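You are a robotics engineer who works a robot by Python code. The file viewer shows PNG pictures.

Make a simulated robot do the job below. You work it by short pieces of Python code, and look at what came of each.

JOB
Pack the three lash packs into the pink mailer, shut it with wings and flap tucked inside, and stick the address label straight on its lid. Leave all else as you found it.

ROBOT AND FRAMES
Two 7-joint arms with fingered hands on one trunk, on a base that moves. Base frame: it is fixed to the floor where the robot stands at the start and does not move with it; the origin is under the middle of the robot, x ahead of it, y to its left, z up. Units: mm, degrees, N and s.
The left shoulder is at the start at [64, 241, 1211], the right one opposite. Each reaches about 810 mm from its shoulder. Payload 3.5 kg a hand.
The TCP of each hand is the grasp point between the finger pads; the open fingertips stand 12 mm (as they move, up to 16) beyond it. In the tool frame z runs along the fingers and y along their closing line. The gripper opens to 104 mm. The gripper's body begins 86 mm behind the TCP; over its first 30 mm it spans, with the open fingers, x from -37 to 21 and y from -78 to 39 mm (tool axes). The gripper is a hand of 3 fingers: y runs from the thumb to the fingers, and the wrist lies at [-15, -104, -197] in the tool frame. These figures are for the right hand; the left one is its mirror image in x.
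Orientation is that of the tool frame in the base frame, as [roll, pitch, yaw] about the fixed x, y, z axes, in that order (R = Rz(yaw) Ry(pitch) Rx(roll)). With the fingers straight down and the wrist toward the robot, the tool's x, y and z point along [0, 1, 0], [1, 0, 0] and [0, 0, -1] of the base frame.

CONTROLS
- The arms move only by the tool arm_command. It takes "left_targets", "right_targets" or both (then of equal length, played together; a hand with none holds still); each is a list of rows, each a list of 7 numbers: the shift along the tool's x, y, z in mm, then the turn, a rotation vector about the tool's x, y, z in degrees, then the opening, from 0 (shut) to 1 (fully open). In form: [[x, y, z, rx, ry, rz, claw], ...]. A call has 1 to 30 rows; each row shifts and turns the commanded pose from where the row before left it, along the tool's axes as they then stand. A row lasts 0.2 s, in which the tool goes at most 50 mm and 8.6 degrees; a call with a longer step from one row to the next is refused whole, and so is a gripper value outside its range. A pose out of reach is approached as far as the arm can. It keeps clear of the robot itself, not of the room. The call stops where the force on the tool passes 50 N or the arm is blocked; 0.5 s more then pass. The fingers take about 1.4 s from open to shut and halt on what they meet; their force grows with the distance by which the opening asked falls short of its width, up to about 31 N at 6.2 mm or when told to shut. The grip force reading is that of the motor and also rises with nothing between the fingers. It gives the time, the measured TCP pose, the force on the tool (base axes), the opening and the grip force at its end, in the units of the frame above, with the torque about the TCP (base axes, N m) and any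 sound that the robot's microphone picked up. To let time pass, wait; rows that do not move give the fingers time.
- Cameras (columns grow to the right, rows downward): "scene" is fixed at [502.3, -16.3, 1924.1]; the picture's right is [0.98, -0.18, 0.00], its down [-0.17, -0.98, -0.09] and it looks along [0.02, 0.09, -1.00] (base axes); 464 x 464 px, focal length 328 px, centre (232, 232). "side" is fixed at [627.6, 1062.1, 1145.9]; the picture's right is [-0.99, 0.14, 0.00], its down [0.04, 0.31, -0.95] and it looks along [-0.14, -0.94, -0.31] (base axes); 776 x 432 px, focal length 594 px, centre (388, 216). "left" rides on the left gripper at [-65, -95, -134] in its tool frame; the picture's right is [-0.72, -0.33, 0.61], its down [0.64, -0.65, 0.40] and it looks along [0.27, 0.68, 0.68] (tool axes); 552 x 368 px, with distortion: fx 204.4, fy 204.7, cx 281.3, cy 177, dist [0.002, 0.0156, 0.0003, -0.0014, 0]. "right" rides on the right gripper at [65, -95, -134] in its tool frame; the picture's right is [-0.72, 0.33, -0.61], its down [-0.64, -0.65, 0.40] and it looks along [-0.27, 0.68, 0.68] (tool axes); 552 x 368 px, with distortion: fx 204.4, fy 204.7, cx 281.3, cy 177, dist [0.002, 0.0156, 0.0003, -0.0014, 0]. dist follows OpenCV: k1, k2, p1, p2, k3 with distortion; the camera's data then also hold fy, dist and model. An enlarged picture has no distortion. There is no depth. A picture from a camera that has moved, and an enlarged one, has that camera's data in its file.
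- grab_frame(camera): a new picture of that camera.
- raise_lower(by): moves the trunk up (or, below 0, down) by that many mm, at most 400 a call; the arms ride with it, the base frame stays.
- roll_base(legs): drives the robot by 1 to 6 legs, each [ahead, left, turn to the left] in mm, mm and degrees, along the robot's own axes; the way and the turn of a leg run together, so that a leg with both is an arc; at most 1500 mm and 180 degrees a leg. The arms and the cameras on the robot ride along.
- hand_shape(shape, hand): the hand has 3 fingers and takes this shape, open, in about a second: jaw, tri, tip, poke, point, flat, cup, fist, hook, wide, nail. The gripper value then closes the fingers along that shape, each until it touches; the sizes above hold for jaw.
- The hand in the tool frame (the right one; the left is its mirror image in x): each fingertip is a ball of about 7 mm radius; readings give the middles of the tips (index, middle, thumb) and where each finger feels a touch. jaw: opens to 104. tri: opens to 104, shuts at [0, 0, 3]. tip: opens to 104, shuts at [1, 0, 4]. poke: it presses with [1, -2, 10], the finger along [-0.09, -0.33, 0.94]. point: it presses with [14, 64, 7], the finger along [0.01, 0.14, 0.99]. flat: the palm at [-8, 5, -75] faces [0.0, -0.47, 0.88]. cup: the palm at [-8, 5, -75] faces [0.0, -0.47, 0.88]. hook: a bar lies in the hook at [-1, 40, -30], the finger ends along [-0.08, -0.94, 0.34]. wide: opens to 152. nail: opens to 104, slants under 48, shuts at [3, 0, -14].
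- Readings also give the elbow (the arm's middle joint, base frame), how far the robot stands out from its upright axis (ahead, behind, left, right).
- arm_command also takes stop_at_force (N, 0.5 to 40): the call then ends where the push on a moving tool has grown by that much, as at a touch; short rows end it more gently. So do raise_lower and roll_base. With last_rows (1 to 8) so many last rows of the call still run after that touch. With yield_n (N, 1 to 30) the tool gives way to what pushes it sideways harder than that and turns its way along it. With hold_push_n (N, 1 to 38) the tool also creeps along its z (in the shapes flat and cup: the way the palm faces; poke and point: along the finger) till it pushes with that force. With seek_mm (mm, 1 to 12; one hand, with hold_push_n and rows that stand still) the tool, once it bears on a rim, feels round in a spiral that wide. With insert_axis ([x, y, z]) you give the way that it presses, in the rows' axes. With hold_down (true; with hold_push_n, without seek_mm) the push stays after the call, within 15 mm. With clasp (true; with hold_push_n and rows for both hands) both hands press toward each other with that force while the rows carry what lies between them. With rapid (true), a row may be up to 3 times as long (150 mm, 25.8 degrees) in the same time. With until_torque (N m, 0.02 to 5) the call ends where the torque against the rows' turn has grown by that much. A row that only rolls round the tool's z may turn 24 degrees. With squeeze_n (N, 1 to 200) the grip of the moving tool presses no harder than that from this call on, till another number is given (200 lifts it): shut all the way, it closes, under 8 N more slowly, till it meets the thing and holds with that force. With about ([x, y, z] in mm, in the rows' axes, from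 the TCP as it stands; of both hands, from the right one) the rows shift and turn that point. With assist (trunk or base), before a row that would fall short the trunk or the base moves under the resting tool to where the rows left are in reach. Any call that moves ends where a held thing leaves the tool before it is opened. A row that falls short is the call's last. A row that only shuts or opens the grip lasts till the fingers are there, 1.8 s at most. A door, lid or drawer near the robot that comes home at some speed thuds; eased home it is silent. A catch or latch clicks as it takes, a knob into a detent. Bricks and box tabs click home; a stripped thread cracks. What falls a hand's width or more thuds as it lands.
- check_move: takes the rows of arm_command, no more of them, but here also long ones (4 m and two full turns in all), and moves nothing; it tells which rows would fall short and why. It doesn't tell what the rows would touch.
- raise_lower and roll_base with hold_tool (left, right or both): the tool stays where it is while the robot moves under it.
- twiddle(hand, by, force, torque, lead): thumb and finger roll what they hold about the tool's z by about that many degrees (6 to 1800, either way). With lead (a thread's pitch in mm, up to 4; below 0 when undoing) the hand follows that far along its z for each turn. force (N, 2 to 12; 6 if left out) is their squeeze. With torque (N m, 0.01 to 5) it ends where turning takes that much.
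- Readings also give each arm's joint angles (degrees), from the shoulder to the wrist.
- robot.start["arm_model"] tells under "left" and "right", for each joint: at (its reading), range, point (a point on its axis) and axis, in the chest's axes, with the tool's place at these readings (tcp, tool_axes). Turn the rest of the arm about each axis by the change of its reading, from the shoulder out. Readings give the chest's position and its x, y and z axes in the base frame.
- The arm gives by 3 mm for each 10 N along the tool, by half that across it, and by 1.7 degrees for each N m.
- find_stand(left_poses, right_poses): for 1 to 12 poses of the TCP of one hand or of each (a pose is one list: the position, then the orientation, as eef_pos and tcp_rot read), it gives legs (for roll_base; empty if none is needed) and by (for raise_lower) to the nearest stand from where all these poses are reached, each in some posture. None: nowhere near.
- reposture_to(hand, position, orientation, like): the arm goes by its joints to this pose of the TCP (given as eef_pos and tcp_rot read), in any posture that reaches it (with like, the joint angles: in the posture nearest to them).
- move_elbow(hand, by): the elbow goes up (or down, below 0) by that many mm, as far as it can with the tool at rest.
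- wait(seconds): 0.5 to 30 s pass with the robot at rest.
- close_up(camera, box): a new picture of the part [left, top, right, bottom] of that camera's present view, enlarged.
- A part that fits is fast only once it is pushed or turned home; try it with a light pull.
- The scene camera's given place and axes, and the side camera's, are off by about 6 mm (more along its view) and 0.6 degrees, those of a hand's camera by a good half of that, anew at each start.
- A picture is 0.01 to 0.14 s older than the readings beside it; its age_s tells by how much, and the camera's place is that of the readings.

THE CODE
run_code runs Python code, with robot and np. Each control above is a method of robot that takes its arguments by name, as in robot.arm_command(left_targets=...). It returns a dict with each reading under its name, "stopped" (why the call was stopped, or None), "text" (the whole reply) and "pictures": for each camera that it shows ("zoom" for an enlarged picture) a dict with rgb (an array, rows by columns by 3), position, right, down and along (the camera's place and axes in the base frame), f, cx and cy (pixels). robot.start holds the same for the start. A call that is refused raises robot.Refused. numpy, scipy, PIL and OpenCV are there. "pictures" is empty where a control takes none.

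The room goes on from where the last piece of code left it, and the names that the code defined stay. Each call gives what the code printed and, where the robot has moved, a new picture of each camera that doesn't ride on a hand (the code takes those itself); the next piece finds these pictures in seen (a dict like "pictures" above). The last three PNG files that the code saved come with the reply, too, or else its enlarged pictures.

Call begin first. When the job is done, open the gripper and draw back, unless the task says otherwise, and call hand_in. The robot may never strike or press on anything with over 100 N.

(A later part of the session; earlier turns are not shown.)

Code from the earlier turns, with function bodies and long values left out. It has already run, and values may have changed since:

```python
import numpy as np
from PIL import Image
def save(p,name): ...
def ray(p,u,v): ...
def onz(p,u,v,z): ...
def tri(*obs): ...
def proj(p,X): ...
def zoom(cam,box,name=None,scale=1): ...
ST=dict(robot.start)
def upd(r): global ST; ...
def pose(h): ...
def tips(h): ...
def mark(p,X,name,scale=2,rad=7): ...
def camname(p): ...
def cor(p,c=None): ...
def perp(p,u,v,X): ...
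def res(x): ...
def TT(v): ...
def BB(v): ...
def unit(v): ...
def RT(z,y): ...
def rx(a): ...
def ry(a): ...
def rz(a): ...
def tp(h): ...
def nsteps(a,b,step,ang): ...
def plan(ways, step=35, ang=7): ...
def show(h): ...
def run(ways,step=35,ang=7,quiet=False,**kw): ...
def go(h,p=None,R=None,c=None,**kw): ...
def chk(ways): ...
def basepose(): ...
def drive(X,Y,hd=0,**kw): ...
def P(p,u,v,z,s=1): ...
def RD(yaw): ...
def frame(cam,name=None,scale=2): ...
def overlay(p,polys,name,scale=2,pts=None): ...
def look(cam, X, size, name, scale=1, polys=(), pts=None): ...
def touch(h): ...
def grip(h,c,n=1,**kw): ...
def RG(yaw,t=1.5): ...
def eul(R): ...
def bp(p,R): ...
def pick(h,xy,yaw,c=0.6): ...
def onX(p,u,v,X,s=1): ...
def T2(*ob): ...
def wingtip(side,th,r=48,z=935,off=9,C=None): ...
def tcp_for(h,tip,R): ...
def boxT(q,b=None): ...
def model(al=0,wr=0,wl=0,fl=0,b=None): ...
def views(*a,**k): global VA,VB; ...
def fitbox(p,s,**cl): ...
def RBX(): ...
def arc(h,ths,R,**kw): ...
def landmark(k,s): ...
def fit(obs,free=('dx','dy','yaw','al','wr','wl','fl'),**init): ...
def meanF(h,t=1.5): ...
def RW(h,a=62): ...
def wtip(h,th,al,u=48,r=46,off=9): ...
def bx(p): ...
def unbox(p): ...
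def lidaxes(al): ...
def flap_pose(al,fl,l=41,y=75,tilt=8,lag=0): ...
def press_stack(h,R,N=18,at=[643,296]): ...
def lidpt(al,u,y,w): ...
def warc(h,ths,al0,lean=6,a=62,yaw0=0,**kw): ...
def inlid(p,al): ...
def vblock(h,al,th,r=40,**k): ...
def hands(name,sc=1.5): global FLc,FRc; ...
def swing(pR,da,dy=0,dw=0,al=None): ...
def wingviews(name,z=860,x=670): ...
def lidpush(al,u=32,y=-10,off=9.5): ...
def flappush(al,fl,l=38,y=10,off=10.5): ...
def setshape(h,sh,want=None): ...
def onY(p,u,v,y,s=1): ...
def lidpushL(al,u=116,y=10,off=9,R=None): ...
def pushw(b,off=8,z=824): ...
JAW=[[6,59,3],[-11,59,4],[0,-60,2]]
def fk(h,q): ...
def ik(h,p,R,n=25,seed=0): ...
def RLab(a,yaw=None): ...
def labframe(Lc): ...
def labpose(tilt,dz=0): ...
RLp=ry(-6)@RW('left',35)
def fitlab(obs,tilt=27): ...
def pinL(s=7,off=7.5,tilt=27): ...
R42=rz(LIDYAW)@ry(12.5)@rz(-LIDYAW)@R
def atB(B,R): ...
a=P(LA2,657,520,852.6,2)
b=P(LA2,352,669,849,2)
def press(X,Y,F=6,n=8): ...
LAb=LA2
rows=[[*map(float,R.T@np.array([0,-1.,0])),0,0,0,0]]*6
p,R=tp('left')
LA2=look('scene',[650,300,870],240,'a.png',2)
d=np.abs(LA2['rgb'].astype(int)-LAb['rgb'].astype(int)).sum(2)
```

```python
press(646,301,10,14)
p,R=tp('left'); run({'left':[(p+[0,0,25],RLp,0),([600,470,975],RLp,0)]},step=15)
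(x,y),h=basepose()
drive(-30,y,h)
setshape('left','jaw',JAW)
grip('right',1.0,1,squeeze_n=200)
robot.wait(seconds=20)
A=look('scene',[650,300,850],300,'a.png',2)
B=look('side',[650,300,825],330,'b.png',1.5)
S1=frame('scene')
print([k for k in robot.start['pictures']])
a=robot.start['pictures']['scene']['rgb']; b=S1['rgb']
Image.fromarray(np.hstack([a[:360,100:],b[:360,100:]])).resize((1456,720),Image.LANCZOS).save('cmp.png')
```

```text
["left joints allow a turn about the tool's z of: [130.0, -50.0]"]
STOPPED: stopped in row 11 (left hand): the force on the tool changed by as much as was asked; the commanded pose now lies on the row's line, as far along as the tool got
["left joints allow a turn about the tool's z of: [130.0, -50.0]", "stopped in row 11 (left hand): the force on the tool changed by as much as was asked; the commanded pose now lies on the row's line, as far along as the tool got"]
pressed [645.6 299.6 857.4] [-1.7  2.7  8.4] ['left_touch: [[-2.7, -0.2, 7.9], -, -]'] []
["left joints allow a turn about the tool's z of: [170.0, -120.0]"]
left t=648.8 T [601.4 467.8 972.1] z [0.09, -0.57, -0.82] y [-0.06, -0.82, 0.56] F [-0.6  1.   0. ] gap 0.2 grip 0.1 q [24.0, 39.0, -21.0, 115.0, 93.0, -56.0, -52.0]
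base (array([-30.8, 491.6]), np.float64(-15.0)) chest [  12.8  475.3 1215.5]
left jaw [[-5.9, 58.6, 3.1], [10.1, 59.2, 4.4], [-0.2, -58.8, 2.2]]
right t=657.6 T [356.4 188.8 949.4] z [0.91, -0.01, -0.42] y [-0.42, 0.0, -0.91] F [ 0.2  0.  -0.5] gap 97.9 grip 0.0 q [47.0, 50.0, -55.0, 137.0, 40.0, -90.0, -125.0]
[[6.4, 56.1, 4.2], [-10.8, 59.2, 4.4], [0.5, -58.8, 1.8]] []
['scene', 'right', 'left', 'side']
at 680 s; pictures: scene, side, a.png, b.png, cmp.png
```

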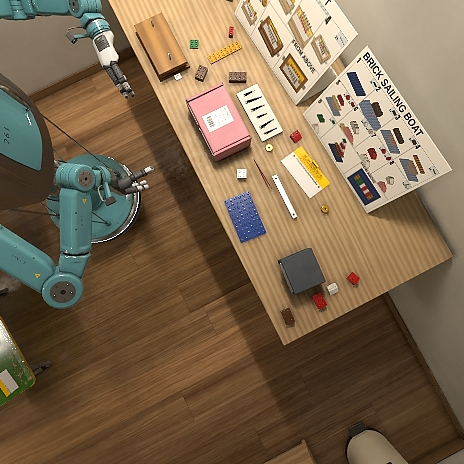

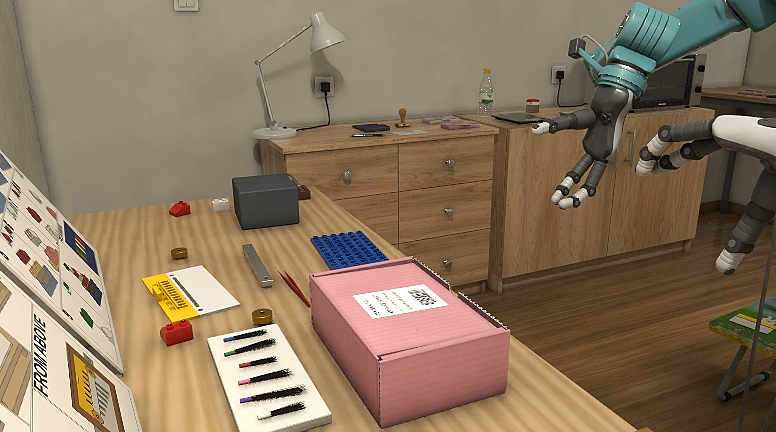

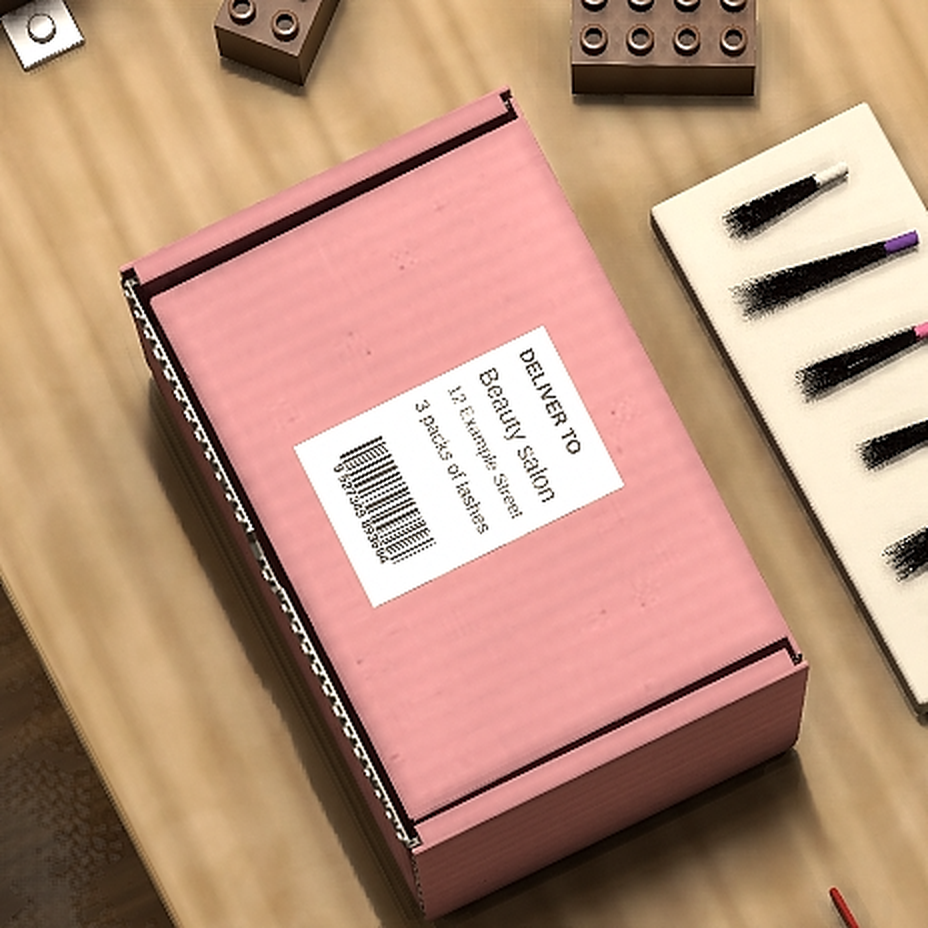

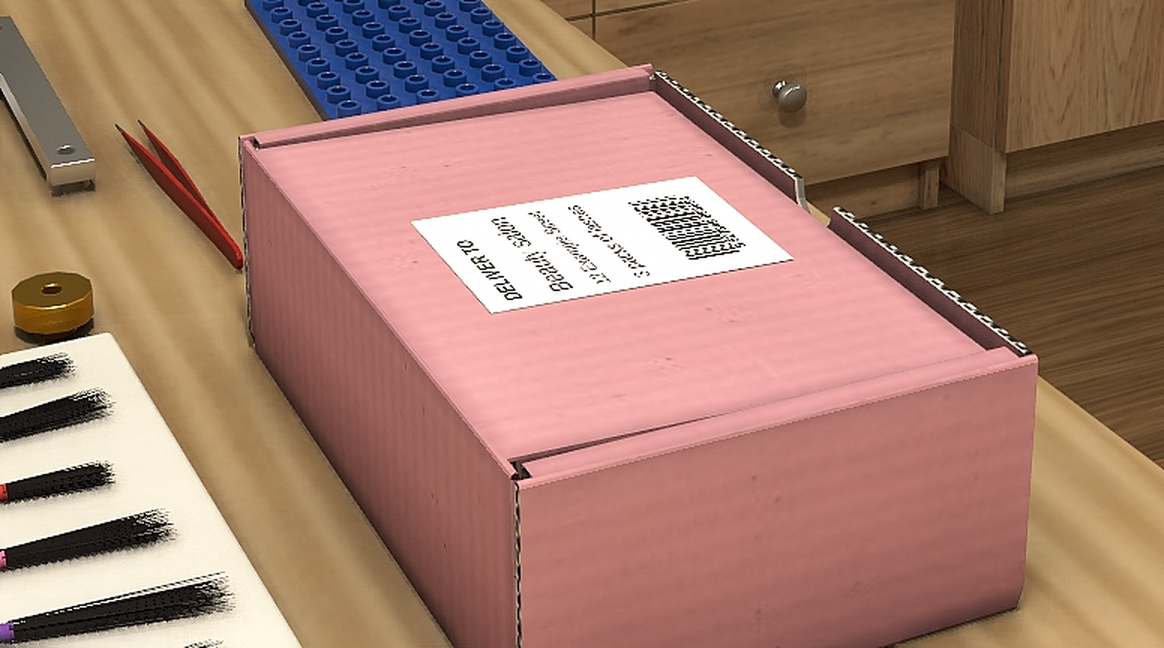

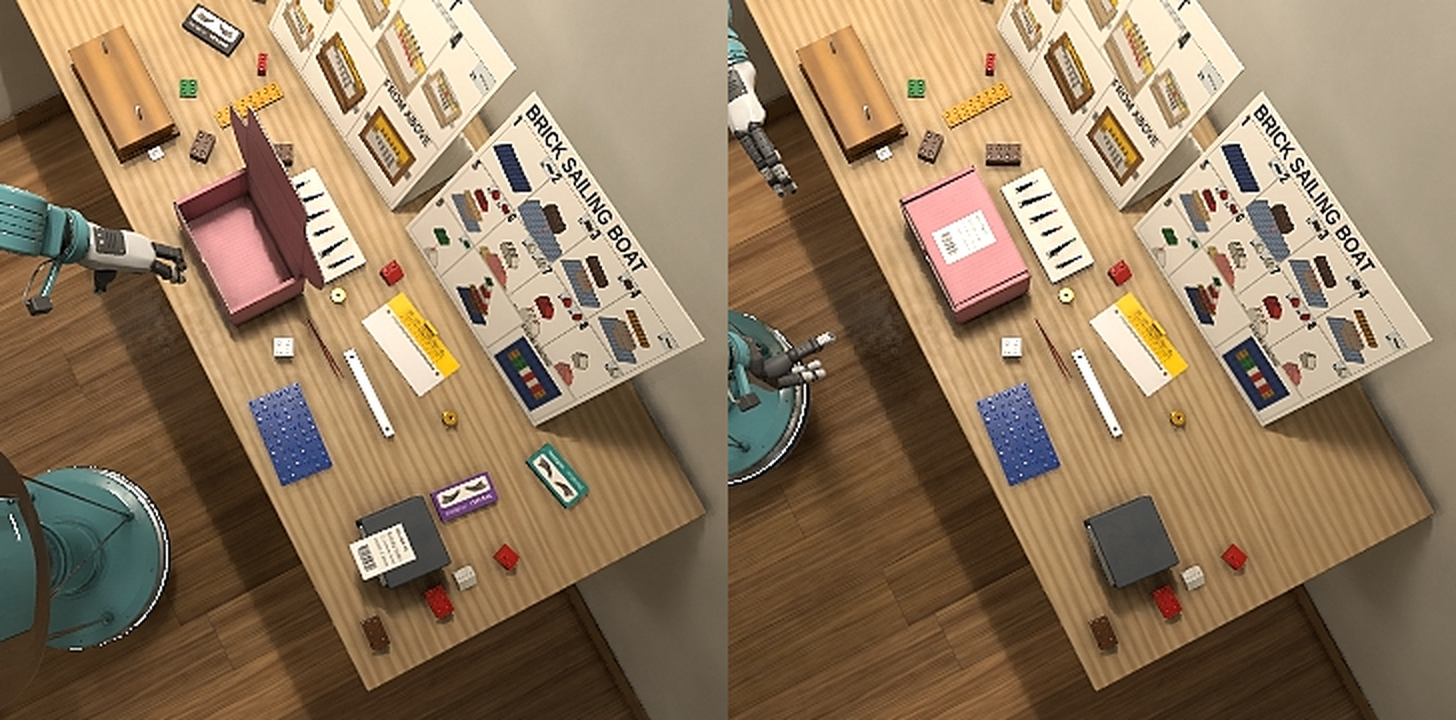

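```python
L={k:T2((A,*a,2),(B,*b,1.5))[0] for k,(a,b) in {'NL':((294,446),(793,260)),'NR':((374,607),(696,177)),'FR':((624,485),(411,221)),'FL':((543,325),(491,313))}.items()}
print(L)
d=(L['FL']+L['FR']-L['NL']-L['NR']); print('label yaw',np.degrees(np.arctan2(d[1],d[0])),'centre',sum(L.values())/4)
c={n:P(A,*uv,z,2) for n,uv,z in (('FL',(152,299),847.5),('FR',(413,824),847.5),('BL',(518,116),853),('BR',(786,638),853))}
d=(c['FL']+c['BL']-c['FR']-c['BR']); print('lid yaw',np.degrees(np.arctan2(-d[0],d[1])),'centre',sum(c.values())/4)
```

```text
{'NL': array([601.7, 332.8, 849.9]), 'NR': array([600.4, 272.6, 849.9]), 'FR': array([690.6, 271. , 852.8]), 'FL': array([691.7, 331.3, 852.6])}
label yaw -0.9836372556776005 centre [646.1 301.9 851.3]
lid yaw -0.8232472236876222 centre [648.4 300.7 850.2]
at 680 s; pictures: none, as the robot has not moved
```

Request:
hand_in()

```text
Handed in.
```

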